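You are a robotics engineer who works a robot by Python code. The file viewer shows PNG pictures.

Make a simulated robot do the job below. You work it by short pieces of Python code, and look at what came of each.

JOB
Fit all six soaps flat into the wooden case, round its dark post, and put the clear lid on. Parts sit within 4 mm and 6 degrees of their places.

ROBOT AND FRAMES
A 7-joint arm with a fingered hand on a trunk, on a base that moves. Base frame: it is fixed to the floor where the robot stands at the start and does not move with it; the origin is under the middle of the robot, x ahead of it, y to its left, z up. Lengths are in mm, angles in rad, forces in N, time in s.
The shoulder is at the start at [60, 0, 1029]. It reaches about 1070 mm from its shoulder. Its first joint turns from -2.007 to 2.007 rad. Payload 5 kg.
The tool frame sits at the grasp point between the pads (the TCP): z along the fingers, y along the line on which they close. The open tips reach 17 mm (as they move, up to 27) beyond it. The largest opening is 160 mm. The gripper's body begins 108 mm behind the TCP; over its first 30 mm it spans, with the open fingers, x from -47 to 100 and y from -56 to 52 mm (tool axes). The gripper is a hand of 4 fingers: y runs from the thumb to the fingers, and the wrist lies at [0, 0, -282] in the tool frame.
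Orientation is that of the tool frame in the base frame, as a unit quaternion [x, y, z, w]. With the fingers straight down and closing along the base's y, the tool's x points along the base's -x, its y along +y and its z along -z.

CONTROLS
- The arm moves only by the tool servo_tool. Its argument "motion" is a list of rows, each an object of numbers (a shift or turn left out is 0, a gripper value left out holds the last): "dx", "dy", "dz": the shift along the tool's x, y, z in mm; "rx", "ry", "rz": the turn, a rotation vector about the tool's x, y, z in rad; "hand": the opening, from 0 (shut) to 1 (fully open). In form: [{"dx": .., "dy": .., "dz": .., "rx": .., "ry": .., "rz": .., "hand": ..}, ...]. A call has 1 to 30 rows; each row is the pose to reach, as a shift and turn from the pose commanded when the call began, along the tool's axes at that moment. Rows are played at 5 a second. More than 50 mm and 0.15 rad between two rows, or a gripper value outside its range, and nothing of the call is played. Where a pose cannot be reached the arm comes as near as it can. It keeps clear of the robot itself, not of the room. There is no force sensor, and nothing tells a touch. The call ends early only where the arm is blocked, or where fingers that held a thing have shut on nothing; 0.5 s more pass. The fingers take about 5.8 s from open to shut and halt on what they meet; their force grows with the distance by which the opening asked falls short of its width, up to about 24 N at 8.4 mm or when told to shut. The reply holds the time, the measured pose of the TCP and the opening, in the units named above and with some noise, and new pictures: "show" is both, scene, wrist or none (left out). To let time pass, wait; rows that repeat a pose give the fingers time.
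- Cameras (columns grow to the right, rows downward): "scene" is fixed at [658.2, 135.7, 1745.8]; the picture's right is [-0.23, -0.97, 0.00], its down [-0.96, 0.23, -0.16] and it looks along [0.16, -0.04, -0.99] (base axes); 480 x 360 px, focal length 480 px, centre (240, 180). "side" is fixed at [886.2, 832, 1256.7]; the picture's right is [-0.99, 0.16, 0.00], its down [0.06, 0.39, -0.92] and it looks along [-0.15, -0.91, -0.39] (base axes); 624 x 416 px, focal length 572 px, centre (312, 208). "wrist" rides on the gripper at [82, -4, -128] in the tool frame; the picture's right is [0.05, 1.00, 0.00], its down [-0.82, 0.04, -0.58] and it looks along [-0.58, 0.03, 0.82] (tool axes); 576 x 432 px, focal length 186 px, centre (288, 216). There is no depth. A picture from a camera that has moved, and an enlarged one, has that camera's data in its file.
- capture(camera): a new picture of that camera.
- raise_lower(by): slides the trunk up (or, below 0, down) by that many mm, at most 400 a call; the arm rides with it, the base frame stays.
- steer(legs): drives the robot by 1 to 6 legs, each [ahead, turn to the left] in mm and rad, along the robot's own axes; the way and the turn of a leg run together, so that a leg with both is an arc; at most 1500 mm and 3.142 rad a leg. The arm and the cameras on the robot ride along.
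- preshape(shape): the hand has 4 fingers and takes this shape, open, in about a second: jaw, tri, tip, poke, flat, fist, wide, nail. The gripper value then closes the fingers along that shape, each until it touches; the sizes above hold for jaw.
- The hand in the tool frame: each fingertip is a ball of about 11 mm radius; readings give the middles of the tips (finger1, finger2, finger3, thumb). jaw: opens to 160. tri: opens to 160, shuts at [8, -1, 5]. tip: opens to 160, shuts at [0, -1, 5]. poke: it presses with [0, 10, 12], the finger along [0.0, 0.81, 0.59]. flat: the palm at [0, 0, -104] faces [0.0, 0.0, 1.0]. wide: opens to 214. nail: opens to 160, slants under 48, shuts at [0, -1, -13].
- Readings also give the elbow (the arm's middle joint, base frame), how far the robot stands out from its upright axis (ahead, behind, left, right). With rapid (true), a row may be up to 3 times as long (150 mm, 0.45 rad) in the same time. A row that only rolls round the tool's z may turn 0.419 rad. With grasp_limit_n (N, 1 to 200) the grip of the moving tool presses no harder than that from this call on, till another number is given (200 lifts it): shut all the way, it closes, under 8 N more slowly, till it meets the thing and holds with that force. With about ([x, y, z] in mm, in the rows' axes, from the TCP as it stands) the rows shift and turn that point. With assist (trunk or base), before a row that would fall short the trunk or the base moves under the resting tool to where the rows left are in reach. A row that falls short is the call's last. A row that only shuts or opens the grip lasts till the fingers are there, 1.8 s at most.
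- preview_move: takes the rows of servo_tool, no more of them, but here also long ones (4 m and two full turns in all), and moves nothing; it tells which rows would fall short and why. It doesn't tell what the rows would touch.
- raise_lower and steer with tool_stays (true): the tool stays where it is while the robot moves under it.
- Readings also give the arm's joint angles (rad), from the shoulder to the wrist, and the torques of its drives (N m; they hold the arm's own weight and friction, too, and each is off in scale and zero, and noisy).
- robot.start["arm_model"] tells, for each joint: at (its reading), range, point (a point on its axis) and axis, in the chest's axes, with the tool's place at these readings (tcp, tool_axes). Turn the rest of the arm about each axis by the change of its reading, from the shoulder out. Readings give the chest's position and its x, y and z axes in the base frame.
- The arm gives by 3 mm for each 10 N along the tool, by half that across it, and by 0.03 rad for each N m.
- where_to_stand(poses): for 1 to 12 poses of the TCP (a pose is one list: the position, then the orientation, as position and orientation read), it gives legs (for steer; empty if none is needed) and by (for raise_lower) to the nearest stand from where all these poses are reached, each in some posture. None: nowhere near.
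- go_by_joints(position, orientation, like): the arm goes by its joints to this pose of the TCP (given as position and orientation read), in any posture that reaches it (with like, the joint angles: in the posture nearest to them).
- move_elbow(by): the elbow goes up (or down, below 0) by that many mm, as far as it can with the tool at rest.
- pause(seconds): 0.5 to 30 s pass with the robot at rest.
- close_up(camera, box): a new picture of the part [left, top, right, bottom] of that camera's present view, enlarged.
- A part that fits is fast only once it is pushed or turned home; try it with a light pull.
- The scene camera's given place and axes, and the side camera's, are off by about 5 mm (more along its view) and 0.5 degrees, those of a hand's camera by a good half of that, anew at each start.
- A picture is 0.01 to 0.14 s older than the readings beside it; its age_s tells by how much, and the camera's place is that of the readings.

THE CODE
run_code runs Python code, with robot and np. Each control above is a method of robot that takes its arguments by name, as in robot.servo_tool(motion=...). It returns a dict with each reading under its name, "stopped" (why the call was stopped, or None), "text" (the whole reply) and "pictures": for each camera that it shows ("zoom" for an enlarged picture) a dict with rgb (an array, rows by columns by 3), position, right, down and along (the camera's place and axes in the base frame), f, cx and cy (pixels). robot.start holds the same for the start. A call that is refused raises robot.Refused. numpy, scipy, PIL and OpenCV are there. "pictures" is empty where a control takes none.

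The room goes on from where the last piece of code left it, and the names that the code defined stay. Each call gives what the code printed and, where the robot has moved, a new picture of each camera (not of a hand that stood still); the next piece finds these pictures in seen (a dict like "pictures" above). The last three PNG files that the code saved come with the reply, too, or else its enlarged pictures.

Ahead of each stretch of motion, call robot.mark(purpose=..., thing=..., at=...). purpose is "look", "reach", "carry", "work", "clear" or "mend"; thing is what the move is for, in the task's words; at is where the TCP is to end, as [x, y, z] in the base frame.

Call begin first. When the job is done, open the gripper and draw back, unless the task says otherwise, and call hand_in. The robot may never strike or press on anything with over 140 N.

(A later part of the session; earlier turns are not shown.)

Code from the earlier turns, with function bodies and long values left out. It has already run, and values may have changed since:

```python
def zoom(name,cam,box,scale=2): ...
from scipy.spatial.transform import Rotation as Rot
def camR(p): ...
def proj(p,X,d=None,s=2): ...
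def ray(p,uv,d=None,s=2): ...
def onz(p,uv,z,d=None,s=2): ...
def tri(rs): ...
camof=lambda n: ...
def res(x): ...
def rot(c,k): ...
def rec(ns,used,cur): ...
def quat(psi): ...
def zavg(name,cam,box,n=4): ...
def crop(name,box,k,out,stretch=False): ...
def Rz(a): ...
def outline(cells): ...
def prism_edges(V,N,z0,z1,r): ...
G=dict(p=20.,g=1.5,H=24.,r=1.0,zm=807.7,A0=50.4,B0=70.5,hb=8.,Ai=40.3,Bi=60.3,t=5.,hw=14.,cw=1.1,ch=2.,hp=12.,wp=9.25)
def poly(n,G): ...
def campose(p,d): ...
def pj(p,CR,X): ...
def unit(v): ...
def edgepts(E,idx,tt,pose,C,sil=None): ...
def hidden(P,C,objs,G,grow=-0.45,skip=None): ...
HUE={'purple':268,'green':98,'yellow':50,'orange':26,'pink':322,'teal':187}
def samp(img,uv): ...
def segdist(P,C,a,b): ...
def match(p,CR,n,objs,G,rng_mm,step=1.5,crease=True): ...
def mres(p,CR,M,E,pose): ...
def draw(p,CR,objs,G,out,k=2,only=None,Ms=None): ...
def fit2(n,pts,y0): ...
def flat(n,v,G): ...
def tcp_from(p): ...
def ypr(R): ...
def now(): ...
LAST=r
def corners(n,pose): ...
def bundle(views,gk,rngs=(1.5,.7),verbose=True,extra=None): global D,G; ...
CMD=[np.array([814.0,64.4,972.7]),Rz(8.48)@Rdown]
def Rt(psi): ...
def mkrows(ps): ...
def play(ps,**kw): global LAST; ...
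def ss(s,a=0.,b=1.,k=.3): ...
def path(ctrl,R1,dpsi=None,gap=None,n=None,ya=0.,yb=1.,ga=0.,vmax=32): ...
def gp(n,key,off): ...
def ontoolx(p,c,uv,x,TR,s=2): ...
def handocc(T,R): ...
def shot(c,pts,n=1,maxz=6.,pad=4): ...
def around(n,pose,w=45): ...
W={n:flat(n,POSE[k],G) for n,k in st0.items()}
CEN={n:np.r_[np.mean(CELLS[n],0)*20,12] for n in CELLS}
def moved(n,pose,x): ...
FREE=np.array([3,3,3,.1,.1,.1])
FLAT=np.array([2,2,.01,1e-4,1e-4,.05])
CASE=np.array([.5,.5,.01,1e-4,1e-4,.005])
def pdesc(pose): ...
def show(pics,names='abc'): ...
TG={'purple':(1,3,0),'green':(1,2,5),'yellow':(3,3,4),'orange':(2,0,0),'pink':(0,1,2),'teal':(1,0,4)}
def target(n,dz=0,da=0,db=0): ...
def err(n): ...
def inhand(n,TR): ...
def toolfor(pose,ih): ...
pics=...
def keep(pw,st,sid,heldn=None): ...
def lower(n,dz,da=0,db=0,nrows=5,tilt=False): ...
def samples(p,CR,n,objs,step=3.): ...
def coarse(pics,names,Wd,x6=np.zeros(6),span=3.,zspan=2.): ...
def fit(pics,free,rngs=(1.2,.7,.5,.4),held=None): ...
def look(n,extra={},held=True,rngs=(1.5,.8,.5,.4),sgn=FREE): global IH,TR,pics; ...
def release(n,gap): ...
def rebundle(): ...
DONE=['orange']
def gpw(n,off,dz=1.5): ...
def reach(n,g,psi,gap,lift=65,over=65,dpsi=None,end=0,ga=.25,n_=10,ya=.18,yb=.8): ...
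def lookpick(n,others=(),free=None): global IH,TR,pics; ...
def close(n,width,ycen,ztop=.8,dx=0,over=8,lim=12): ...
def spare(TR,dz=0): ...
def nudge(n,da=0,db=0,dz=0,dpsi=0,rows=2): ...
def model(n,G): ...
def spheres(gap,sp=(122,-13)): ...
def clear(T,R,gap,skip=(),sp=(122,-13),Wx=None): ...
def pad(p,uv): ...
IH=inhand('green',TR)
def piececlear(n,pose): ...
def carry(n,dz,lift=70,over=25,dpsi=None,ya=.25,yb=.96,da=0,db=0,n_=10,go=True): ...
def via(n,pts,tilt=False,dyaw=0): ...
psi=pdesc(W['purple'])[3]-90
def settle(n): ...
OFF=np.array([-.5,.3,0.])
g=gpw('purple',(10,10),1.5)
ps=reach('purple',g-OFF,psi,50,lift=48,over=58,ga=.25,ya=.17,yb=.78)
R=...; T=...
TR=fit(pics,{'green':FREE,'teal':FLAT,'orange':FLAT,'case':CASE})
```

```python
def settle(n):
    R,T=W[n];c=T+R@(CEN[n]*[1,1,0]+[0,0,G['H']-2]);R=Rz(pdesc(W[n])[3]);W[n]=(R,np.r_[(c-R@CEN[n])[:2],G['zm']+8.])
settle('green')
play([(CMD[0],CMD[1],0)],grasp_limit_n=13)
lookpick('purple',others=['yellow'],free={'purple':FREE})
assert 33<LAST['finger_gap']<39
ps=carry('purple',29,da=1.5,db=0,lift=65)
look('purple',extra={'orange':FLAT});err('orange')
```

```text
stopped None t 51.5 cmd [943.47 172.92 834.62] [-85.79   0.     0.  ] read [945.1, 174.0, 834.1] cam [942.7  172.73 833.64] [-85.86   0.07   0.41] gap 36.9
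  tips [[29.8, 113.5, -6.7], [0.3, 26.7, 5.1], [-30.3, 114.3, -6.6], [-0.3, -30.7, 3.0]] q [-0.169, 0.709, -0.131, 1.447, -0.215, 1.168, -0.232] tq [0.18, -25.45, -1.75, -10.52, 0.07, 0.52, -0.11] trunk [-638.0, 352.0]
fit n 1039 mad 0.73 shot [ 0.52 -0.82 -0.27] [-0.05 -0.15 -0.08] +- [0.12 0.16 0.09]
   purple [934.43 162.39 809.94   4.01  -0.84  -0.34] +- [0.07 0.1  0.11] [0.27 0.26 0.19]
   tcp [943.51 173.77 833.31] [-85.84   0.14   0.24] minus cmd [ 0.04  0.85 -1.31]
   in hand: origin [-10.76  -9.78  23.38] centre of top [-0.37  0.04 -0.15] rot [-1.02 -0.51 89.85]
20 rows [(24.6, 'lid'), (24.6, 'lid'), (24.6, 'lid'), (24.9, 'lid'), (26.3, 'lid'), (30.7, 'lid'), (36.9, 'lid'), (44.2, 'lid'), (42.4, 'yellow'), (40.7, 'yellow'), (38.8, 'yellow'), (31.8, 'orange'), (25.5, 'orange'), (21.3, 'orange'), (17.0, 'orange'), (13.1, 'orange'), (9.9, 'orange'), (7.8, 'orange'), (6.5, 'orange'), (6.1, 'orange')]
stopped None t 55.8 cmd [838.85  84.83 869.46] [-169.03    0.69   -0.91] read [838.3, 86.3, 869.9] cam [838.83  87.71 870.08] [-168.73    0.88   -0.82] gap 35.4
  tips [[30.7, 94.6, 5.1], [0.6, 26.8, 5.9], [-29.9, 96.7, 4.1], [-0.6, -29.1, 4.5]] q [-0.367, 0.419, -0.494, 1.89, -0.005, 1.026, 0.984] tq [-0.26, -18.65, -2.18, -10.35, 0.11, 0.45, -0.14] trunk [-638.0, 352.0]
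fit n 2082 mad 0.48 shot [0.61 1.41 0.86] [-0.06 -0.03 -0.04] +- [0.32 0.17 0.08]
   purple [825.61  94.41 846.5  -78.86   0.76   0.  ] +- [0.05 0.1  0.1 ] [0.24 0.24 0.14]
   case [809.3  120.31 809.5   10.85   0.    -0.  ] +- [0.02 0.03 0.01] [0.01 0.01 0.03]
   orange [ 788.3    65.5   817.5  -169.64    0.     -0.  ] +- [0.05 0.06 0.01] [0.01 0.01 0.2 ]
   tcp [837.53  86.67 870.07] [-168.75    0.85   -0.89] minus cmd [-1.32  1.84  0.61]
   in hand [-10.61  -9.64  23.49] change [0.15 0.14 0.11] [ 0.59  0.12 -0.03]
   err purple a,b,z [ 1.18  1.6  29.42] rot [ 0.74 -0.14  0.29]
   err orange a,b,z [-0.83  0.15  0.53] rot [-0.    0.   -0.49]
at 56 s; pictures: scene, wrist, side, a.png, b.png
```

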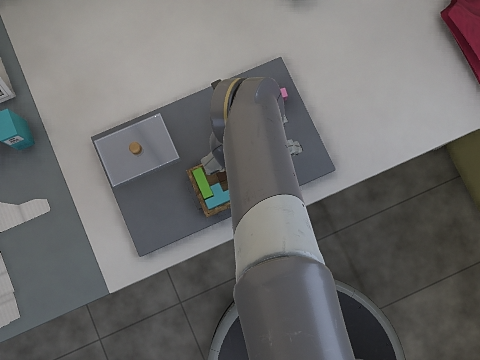

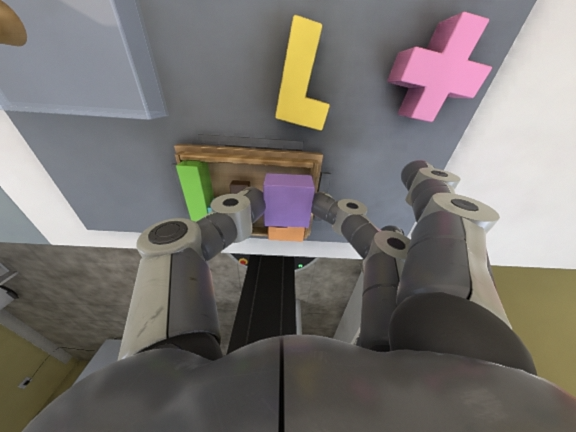

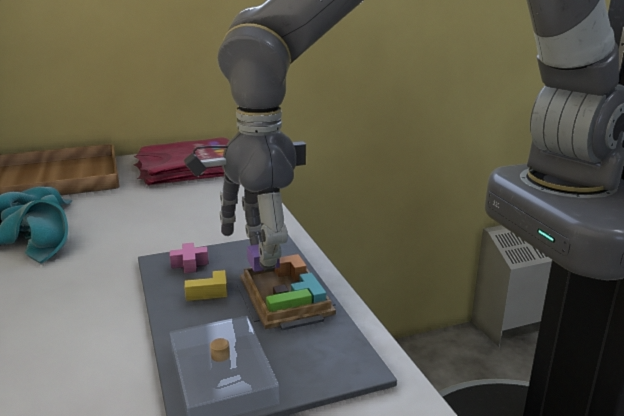

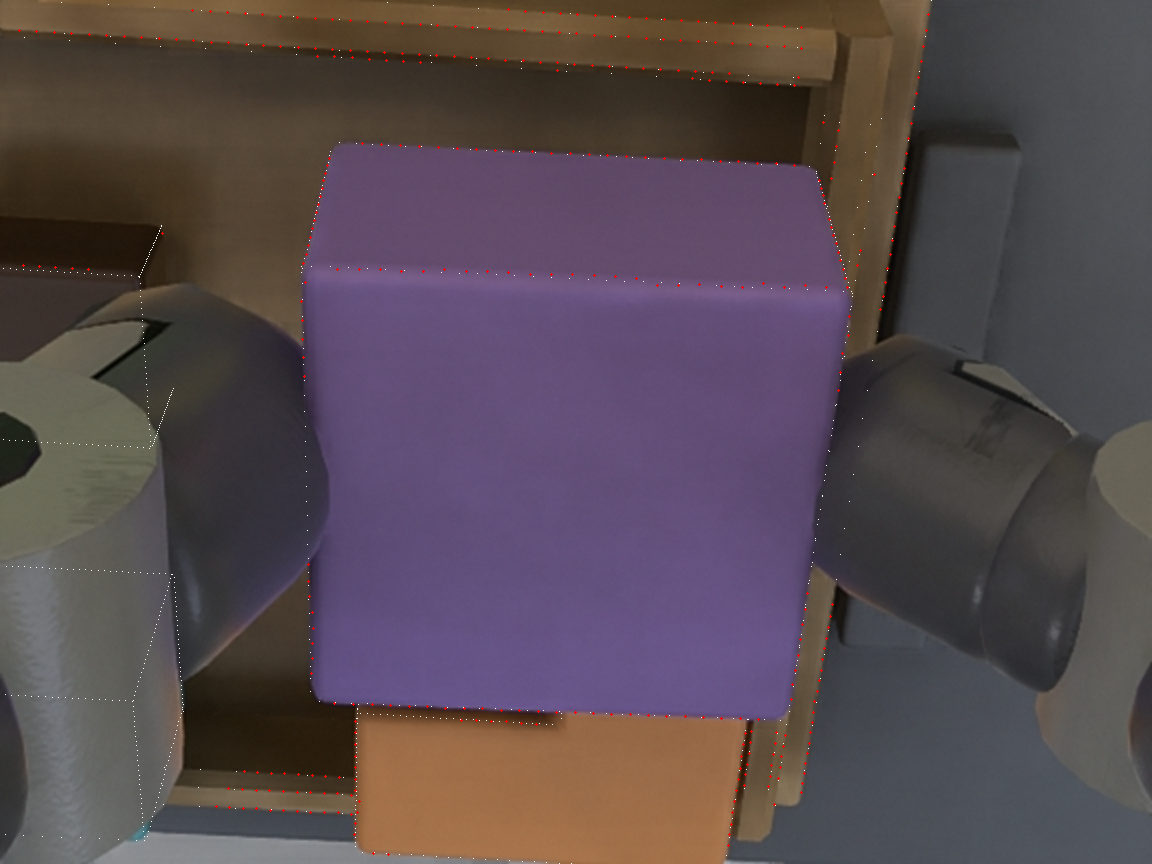

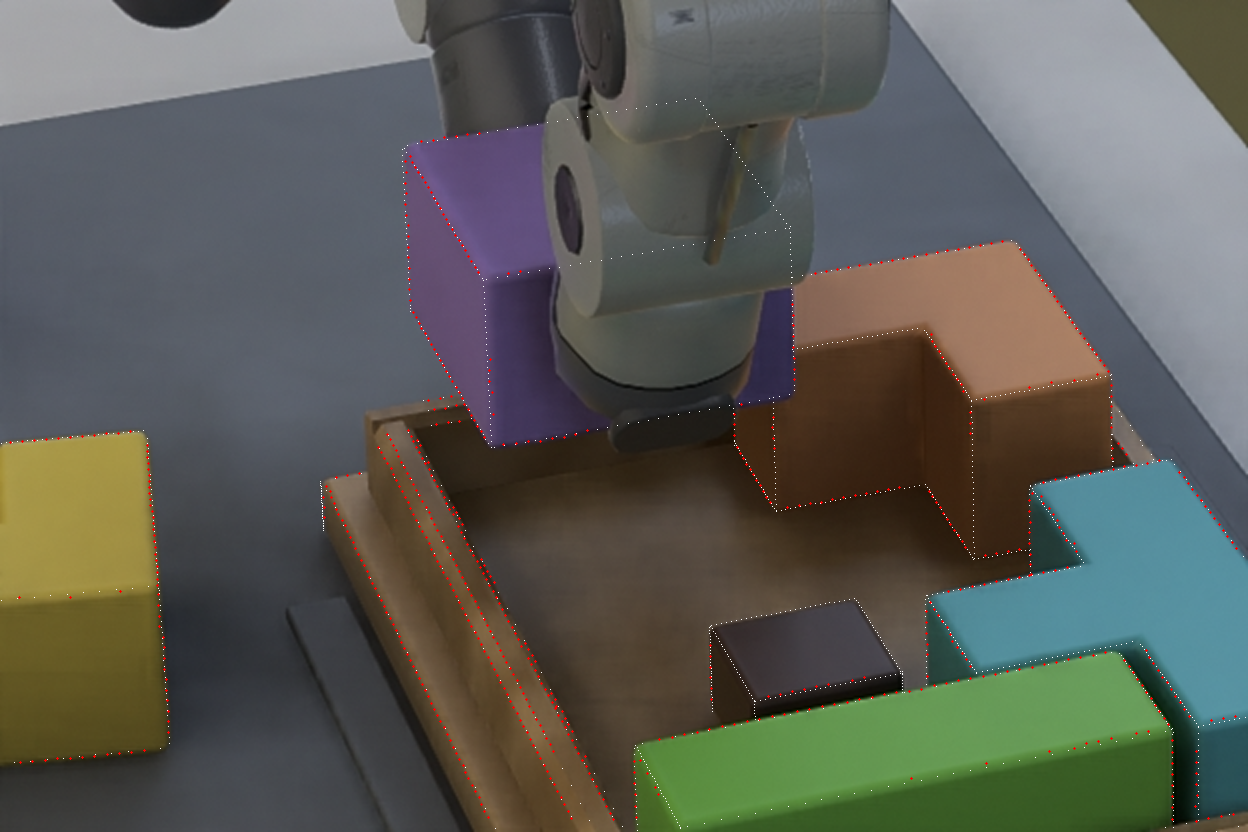

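```python
via('purple',[(.6,1.3,27),(.2,1.,23),(-.4,.8,18.5),(-.5,.7,15),(-.5,.7,12),(-.3,.4,9.5),(.3,-.5,7.5),(.9,-1.3,6.7)],tilt=True)
look('purple',extra={'orange':FLAT});err('orange')
```

```text
end: finger 2.2 case | knuckle 27.0 orange | thumb 3.0 case | spare 26.7 pink
stopped None t 57.8 cmd [839.12  82.24 846.74] [-169.31   -0.07   -0.92] read [839.7, 82.2, 846.4] cam [839.38  83.36 846.52] [-169.21    0.38   -0.7 ] gap 35.3
  tips [[30.7, 94.6, 5.1], [0.6, 26.8, 5.9], [-29.9, 96.7, 4.1], [-0.4, -30.3, 4.3]] q [-0.353, 0.461, -0.483, 1.901, 0.03, 0.974, 0.99] tq [0.39, -18.57, -3.85, -10.36, -0.04, 0.47, -0.16] trunk [-638.0, 352.0]
fit n 1741 mad 0.46 shot [-0.85  0.16  1.06] [ 0.    0.08 -0.01] +- [0.29 0.18 0.1 ]
   purple [826.38  92.11 822.39 -79.47   0.5    0.53] +- [0.06 0.09 0.11] [0.35 0.28 0.17]
   case [809.65 120.45 809.5   10.74   0.    -0.  ] +- [0.02 0.05 0.01] [0.01 0.01 0.03]
   orange [ 788.59   65.75  817.5  -169.83    0.     -0.  ] +- [0.06 0.07 0.01] [0.01 0.01 0.2 ]
   tcp [838.41  84.21 845.74] [-169.26    0.44   -0.68] minus cmd [-0.7   1.96 -1.  ]
   in hand [-10.65  -9.89  23.27] change [-0.04 -0.24 -0.22] [ 0.2  -0.28  0.1 ]
   err purple a,b,z [ 1.1  -0.94  5.23] rot [ 0.58  0.43 -0.21]
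   err orange a,b,z [-0.77  0.21  0.53] rot [-0.    0.   -0.57]
at 58 s; pictures: scene, wrist, side, a.png, b.png
```

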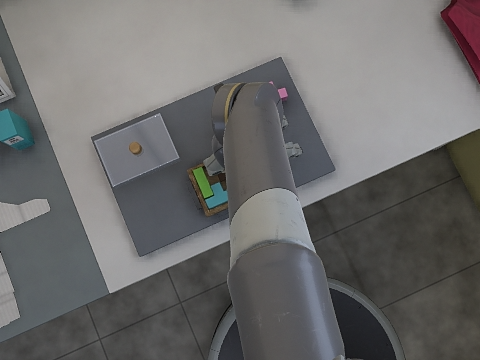

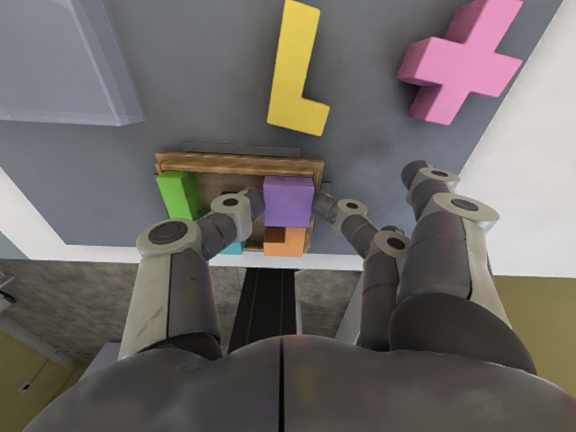

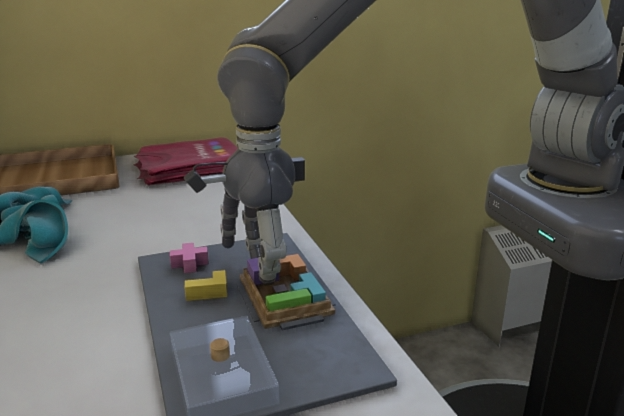

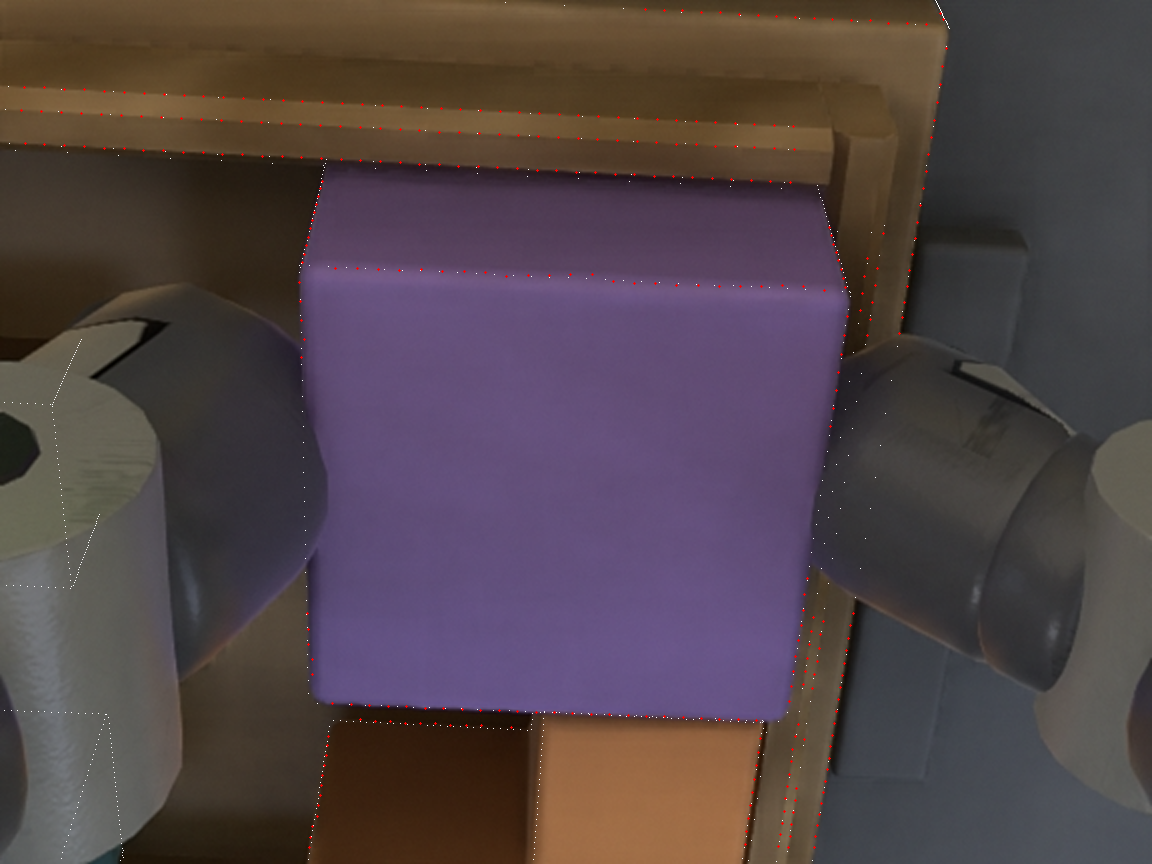

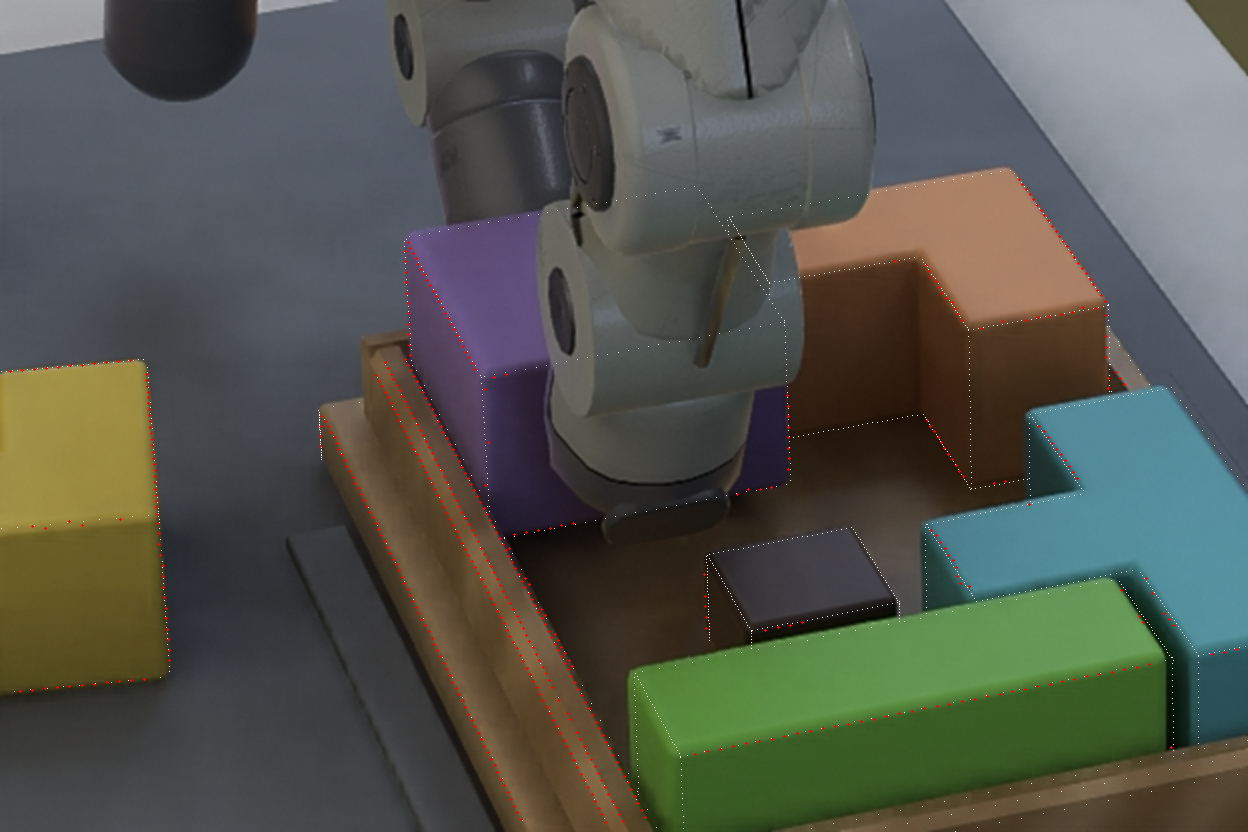

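```python
def release(n,gap):
    robot.mark(purpose='clear',thing=n+' soap',at=[float(a) for a in CMD[0]])
    play([(CMD[0],CMD[1],gap)])
    y=pdesc(W[n])[3];W[n]=(Rz(y),np.r_[W[n][1][:2],G['zm']+8])
    look(n,held=False,extra={m:FLAT for m in DONE})
    for m in DONE: err(m)
release('purple',43.5);DONE.append('purple')
print(clear(*TR,LAST['finger_gap']))
psi=pdesc(W['pink'])[3]
for pk in(-180,-90):
    g=gpw('pink',(0,0),1.5);print(pk,clear(g,Rt(psi+pk),70,['pink']),'||',clear(g,Rt(psi+pk),55,['pink'],(95,4)))
for pl_ in(-79.2,-259.2):
  for o in(0,1.5):
    R,T=target('pink',7,-.5,.3);T=T+R@[0,o,G['H']];print(pl_,o,clear(T,Rt(pl_),55,['pink'],(95,4)),'||',clear(T,Rt(pl_),65,['pink']))
```

```text
stopped None t 59.1 cmd [839.12  82.24 846.74] [-169.31   -0.07   -0.92] read [839.8, 82.0, 846.4] cam [839.44  83.11 846.49] [-169.22    0.35   -0.72] gap 42.9
  tips [[29.1, 113.9, -6.6], [-0.4, 32.6, 6.1], [-29.7, 118.3, -10.2], [1.0, -33.9, 4.4]] q [-0.353, 0.461, -0.485, 1.901, 0.03, 0.972, 0.99] tq [0.16, -18.19, -2.74, -9.56, 0.03, 0.49, -0.17] trunk [-638.0, 352.0]
fit n 1960 mad 0.46 shot [-0.68  0.05  0.87] [-0.    0.04 -0.03] +- [0.29 0.2  0.12]
   purple [826.47  91.86 817.93 -79.4    0.11   0.83] +- [0.07 0.1  0.12] [0.4  0.3  0.17]
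   case [809.85 120.24 809.5   10.74   0.    -0.  ] +- [0.02 0.06 0.01] [0.01 0.01 0.03]
   orange [ 788.8    65.55  817.5  -169.73   -0.      0.  ] +- [0.06 0.08 0.01] [0.01 0.01 0.19]
   teal [774.08 143.91 817.5  100.96  -0.     0.  ] +- [0.07 0.08 0.01] [0.01 0.01 0.2 ]
   green [811.04 171.5  817.5  102.09   0.     0.  ] +- [0.06 0.08 0.01] [0.01 0.01 0.21]
   tcp [838.74  83.75 845.79] [-169.27    0.37   -0.72] minus cmd [-0.38  1.51 -0.94]
   err purple a,b,z [ 1.   -0.95  0.77] rot [ 0.26  0.8  -0.13]
   err orange a,b,z [-0.76  0.22  0.53] rot [-0.    0.   -0.47]
   err teal a,b,z [-0.68 -0.12  0.52] rot [-0.    0.    0.23]
   err green a,b,z [0.69 0.04 0.52] rot [-0.    0.    1.36]
finger 2.0 purple | knuckle 26.8 purple | thumb -1.0 case | spare 33.9 pink
-180 finger 113.8 yellow | knuckle 131.1 yellow | thumb 28.8 yellow | spare 184.0 case || finger 106.5 yellow | knuckle 125.5 yellow | thumb 33.4 yellow | spare 155.9 case
-90 finger 89.2 yellow | knuckle 92.1 yellow | thumb 59.3 case | spare 119.7 yellow || finger 86.7 yellow | knuckle 89.2 yellow | thumb 61.8 case | spare 96.0 yellow
-79.2 0 finger 1.9 purple | knuckle 11.1 purple | thumb 2.1 teal | spare -0.0 yellow || finger 2.0 purple | knuckle 13.0 purple | thumb 5.7 case | spare 17.0 yellow
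-79.2 1.5 finger 3.4 purple | knuckle 11.1 purple | thumb 1.1 teal | spare -0.0 yellow || finger 3.4 purple | knuckle 13.0 purple | thumb 5.2 teal | spare 17.0 yellow
-259.2 0 finger 2.8 teal | knuckle 23.4 orange | thumb -0.1 purple | spare 50.3 case || finger 5.3 case | knuckle 27.1 orange | thumb -0.0 purple | spare 82.1 case
-259.2 1.5 finger 1.7 teal | knuckle 23.4 orange | thumb 1.4 purple | spare 50.3 case || finger 5.3 case | knuckle 27.1 orange | thumb 0.8 case | spare 82.1 case
at 59 s; pictures: scene, wrist, side, a.png, b.png
```

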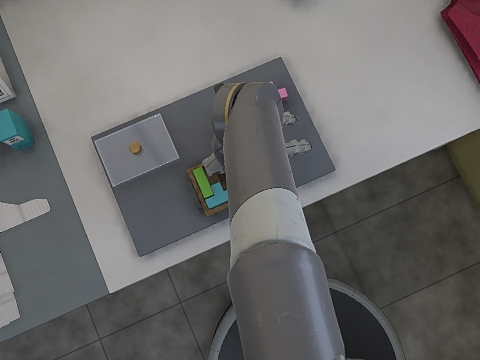

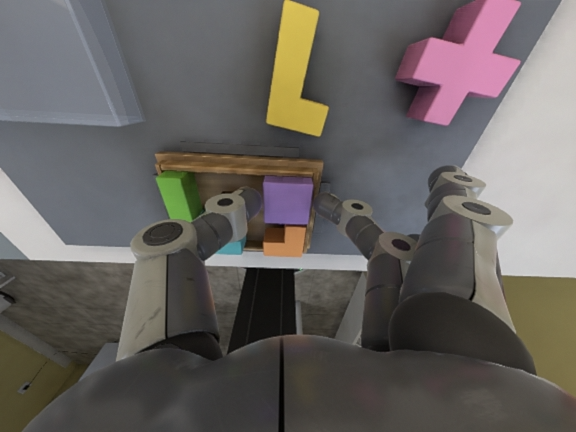

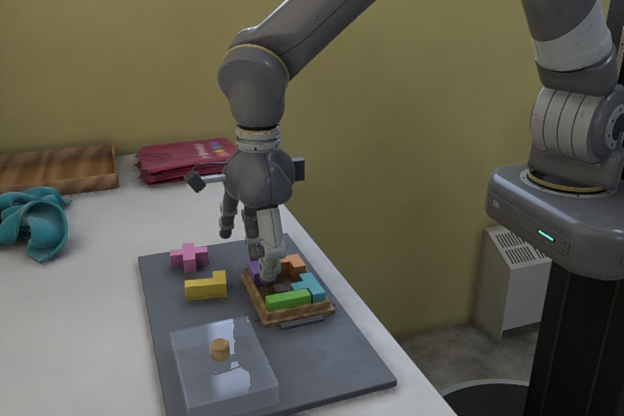

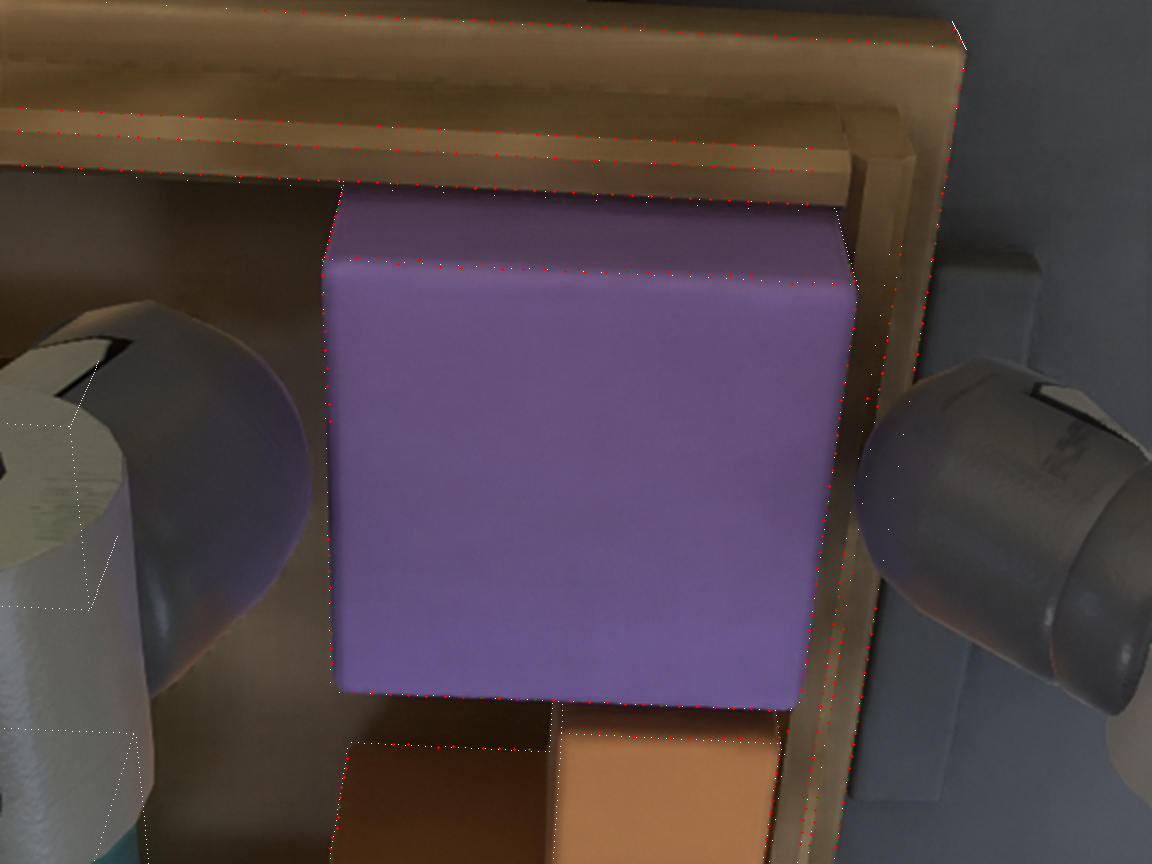

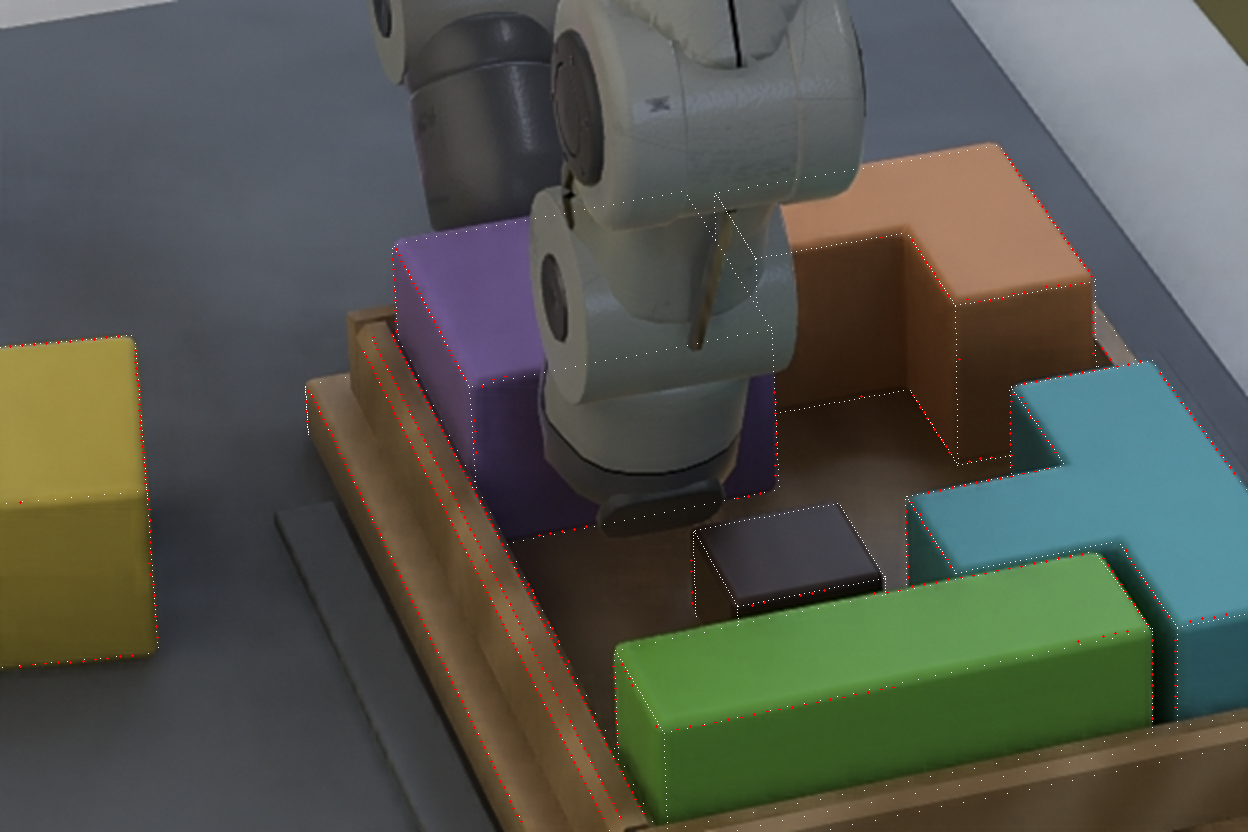

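```python
settle('purple');TG['pink']=(3,1,2)
OFF=np.array([-.1,1.3,-.5])
g=gpw('pink',(-1.5,0),1.2)
ps=reach('pink',g-OFF,psi-180,72,lift=48,over=58,ga=.15,n_=16)
for T,R,gg in ps[::2]: print(T,ypr(R)[0].round(0),gg,clear(T,R,gg or 43))
play(ps)
lookpick('pink',others=['yellow'])
pics+=[shot('sd',corners('case',W['case']),n=2),shot('sc',corners('case',W['case']),n=2)]
TR=fit(pics,{'green':FLAT,'teal':FLAT,'orange':FLAT,'purple':FLAT,'case':CASE},rngs=(1.5,1,.6,.4));show([pics[0],pics[-2],pics[-1]])
for n in DONE: err(n)
```

```text
16 rows
[839.12  82.24 848.38] -169.0 None finger 3.8 purple | knuckle 29.5 purple | thumb 0.5 purple | spare 36.6 pink
[839.12  82.24 861.27] -169.0 72 finger 21.8 purple | knuckle 47.2 purple | thumb 14.2 case | spare 45.5 pink
[839.33  82.08 881.02] -170.0 72 finger 34.6 purple | knuckle 60.9 purple | thumb 28.5 teal | spare 62.6 pink
[865.1   62.51 892.76] -172.0 72 finger 58.9 pink | knuckle 73.8 pink | thumb 35.7 purple | spare 72.7 pink
[923.06  18.48 891.44] -174.0 72 finger 39.6 pink | knuckle 65.2 pink | thumb 40.8 yellow | spare 90.3 pink
[948.82  -1.1  876.26] -175.0 72 finger 30.8 pink | knuckle 57.8 pink | thumb 30.7 pink | spare 100.2 pink
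[949.04  -1.26 852.39] -176.0 72 finger 12.4 pink | knuckle 38.6 pink | thumb 10.8 pink | spare 90.4 pink
[949.04  -1.26 836.8 ] -176.0 72 finger 7.7 pink | knuckle 29.9 pink | thumb 4.9 pink | spare 86.6 pink
stopped None t 62.6 cmd [949.04  -1.26 834.82] [-176.16   -0.     -0.  ] read [949.4, -0.8, 833.5] cam [948.99   1.54 834.84] [-176.11    0.08    0.24] gap 70.9
  tips [[30.0, 123.6, -15.0], [0.2, 45.7, 6.2], [-29.9, 124.2, -14.8], [-0.5, -47.9, 4.1]] q [-0.131, 0.731, -0.485, 1.491, 0.045, 1.192, 0.878] tq [-0.48, -24.76, -4.38, -9.77, -0.07, 0.47, -0.12] trunk [-638.0, 352.0]
fit n 606 mad 1.27 shot [ 2.44 -0.86  0.85] [ 0.38  0.23 -0.26] +- [0.19 0.17 0.16]
   tcp [948.59  -0.39 834.2 ] [-176.46    0.07    0.63] minus cmd [-0.45  0.87 -0.63]
   in hand: origin [ 2.15 -0.37 24.67] centre of top [ 1.89 -0.42  1.05] rot [  -0.12   -0.62 -179.7 ]
fit n 2483 mad 0.58 shot [1.92 0.05 0.55] [ 0.01 -0.01 -0.15] +- [0.18 0.14 0.13]
   green [811.   170.95 817.5  100.6   -0.     0.  ] +- [0.06 0.05 0.01] [0.01 0.01 0.15]
   teal [774.07 143.89 817.5  101.03  -0.     0.  ] +- [0.04 0.07 0.01] [0.01 0.01 0.13]
   orange [ 788.92   64.36  817.5  -170.      0.      0.  ] +- [0.07 0.1  0.01] [0.01 0.01 0.28]
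   purple [826.63  90.65 817.5  -79.14  -0.     0.  ] +- [0.05 0.07 0.01] [0.01 0.01 0.21]
   case [810.05 119.17 809.5   10.7    0.    -0.  ] +- [0.02 0.03 0.01] [0.01 0.01 0.03]
   tcp [948.85  -0.44 834.43] [-176.23   -0.      0.24] minus cmd [-0.19  0.81 -0.39]
   err orange a,b,z [-0.79  0.07  0.53] rot [-0.   0.  -0.7]
   err teal a,b,z [-0.7   0.94  0.52] rot [-0.    0.    0.33]
   err green a,b,z [0.53 0.61 0.52] rot [-0.   0.  -0.1]
   err purple a,b,z [ 1.01 -1.02  0.52] rot [-0.    0.    0.16]
at 63 s; pictures: scene, wrist, side, a.png, b.png, c.png
```

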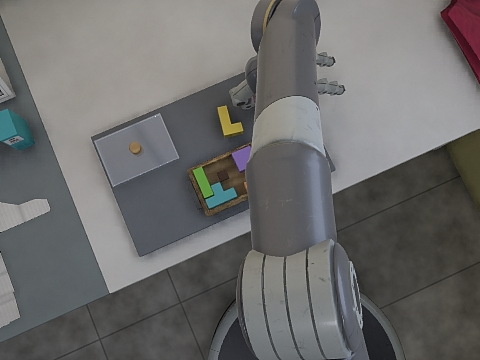

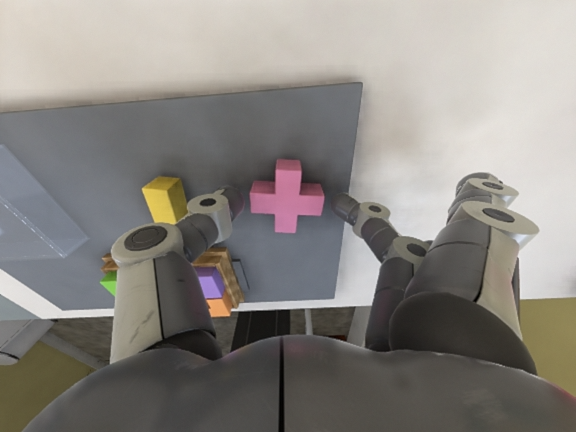

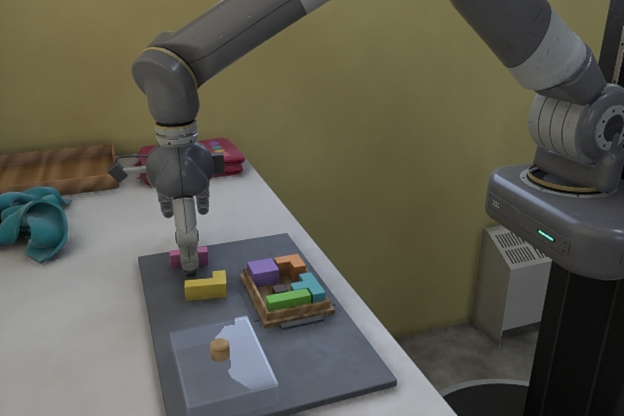

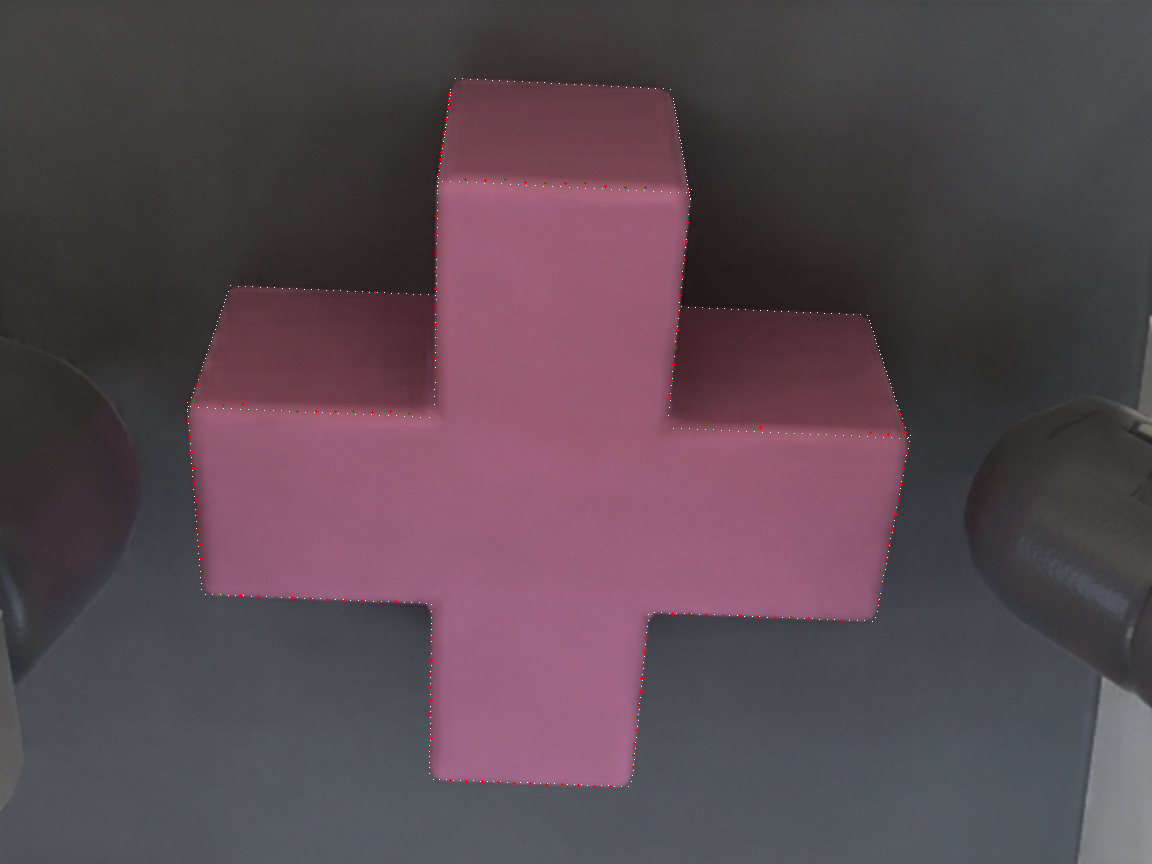

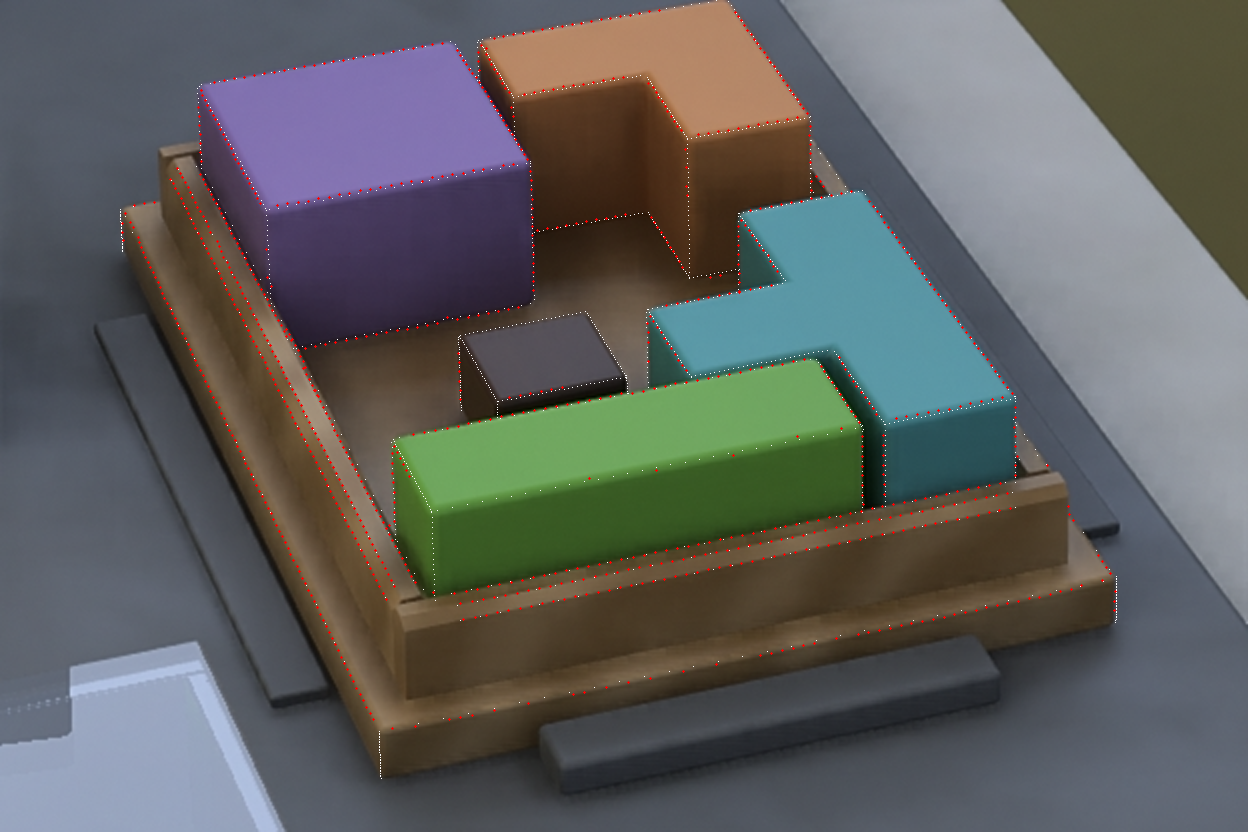

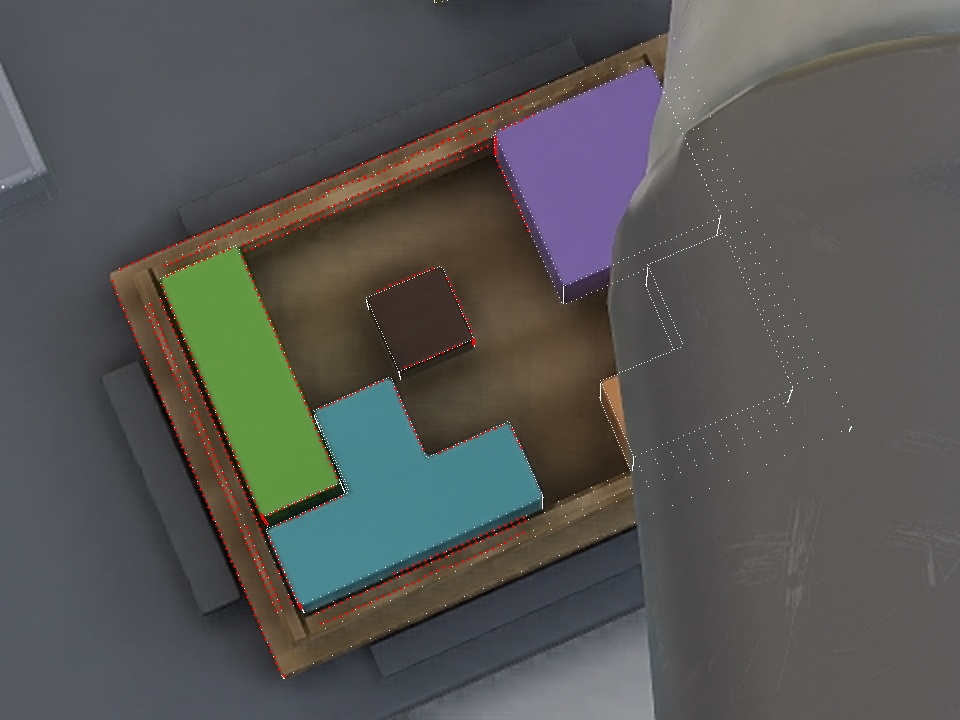

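```python
HUE['pink']=334
def regroup(pp):
    d=coarse([p for p in pp if p['c']!='wr'],['case']+DONE,W,span=2.4,zspan=0)
    if np.abs(d).max()>.3:
        print('   case group shift',d)
        for m in ['case']+DONE: W[m]=(W[m][0],W[m][1]+d)
def look(n,extra={},held=True,rngs=(1.5,.8,.5,.4),sgn=FREE):
    global IH,TR,pics
    if held:
        T,R=now();W[n]=(R@IH[0],T+R@IH[1])
    cs=corners('case',W['case']);cn=corners(n,W[n])
    pics=[shot('wr',cn,pad=14),shot('sd',np.vstack([cn,cs]),n=2),shot('wr',cs),shot('sc',np.vstack([cn,cs]))]
    regroup(pics)
    TR=fit(pics,{n:sgn,'case':CASE,**extra},rngs=rngs,held=n)
    if held:
        I=inhand(n,TR);print('   in hand',I[1],'change',I[1]-IH[1],np.degrees(Rot.from_matrix(I[0]@IH[0].T).as_rotvec()));IH=I
    err(n);show(pics[:2])
robot.mark(purpose='reach',thing='pink soap',at=[float(a) for a in CMD[0]])
play([(CMD[0],CMD[1],0)],grasp_limit_n=13)
lookpick('pink',others=['yellow'],free={'pink':FREE})
assert 53<LAST['finger_gap']<59
OFF=np.array([0,1.3,0])
ps=carry('pink',29,da=.2,db=.55,lift=65,dpsi=-83.1)
look('pink',extra={m:FLAT*.2 for m in DONE})
for m in DONE: err(m)
```

```text
stopped None t 64.1 cmd [949.04  -1.26 834.82] [-176.16   -0.     -0.  ] read [949.3, -0.9, 833.7] cam [948.96   1.42 834.99] [-176.11    0.08    0.21] gap 53.7
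  tips [[30.2, 114.1, -6.4], [-0.7, 36.5, 5.6], [-29.9, 114.0, -7.0], [0.1, -39.1, 3.9]] q [-0.131, 0.731, -0.485, 1.491, 0.045, 1.192, 0.878] tq [-0.33, -25.02, -5.21, -10.19, -0.08, 0.52, -0.24] trunk [-638.0, 352.0]
fit n 719 mad 0.71 shot [ 1.64 -0.38  0.72] [ 0.04 -0.11 -0.14] +- [0.37 0.17 0.13]
   pink [950.57  -0.52 809.73   3.96  -0.02   0.05] +- [0.05 0.11 0.09] [0.22 0.16 0.1 ]
   tcp [948.99  -0.53 834.25] [-176.16   -0.09    0.24] minus cmd [-0.05  0.73 -0.57]
   in hand: origin [ 1.68  0.07 24.52] centre of top [1.6  0.09 0.9 ] rot [   0.06   -0.19 -179.88]
26 rows [(51.7, 'yellow'), (51.7, 'yellow'), (51.7, 'yellow'), (51.7, 'yellow'), (51.7, 'yellow'), (52.4, 'yellow'), (54.3, 'yellow'), (57.2, 'yellow'), (56.9, 'yellow'), (52.1, 'yellow'), (45.0, 'yellow'), (38.9, 'purple'), (32.0, 'purple'), (30.9, 'purple'), (29.3, 'orange'), (27.3, 'orange'), (24.7, 'teal'), (21.7, 'teal'), (18.4, 'orange'), (15.2, 'orange'), (12.0, 'teal'), (9.4, 'orange'), (7.4, 'orange'), (6.0, 'orange'), (5.1, 'orange'), (4.9, 'orange')]
stopped None t 69.6 cmd [801.95 108.33 870.5 ] [100.58   0.18   0.09] read [802.0, 108.1, 871.1] cam [802.81 110.26 872.24] [100.67   0.25  -0.01] gap 53.6
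  tips [[30.2, 94.6, 3.7], [-0.7, 36.5, 5.6], [-29.8, 97.1, 3.8], [0.1, -39.1, 3.9]] q [-0.77, 0.463, -0.904, 1.979, 0.173, 1.075, 2.438] tq [-0.28, -14.17, -4.55, -10.15, 0.04, 0.62, -0.14] trunk [-638.0, 352.0]
fit n 2658 mad 0.71 shot [0.97 0.49 0.82] [-0.16 -0.04 -0.08] +- [0.19 0.21 0.06]
   pink [801.8  109.06 846.73 -79.24   0.08   0.03] +- [0.04 0.06 0.06] [0.17 0.15 0.07]
   case [810.06 119.15 809.5   10.72   0.    -0.  ] +- [0.02 0.04 0.01] [0.01 0.01 0.03]
   orange [ 788.99   64.45  817.5  -169.67    0.      0.  ] +- [0.05 0.07 0.  ] [0.   0.   0.15]
   teal [774.07 143.88 817.5  101.04  -0.     0.  ] +- [0.05 0.11 0.  ] [0.   0.   0.15]
   green [811.03 170.84 817.5  100.44  -0.     0.  ] +- [0.06 0.08 0.  ] [0.   0.   0.18]
   purple [826.69  90.56 817.5  -79.03  -0.     0.  ] +- [0.05 0.07 0.  ] [0.   0.   0.18]
   tcp [801.63 110.5  871.62] [100.64   0.07   0.02] minus cmd [-0.32  2.17  1.12]
   in hand [ 1.49  0.1  24.89] change [-0.2   0.03  0.37] [-0.06 -0.21  0.  ]
   err pink a,b,z [ 0.03  1.64 29.76] rot [0.09 0.02 0.04]
   err orange a,b,z [-0.78  0.22  0.53] rot [-0.    0.   -0.38]
   err teal a,b,z [-0.71  0.97  0.53] rot [-0.    0.    0.32]
   err green a,b,z [0.54 0.52 0.53] rot [-0.    0.   -0.27]
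   err purple a,b,z [ 1.04 -1.08  0.52] rot [-0.    0.    0.25]
at 70 s; pictures: scene, wrist, side, a.png, b.png
```

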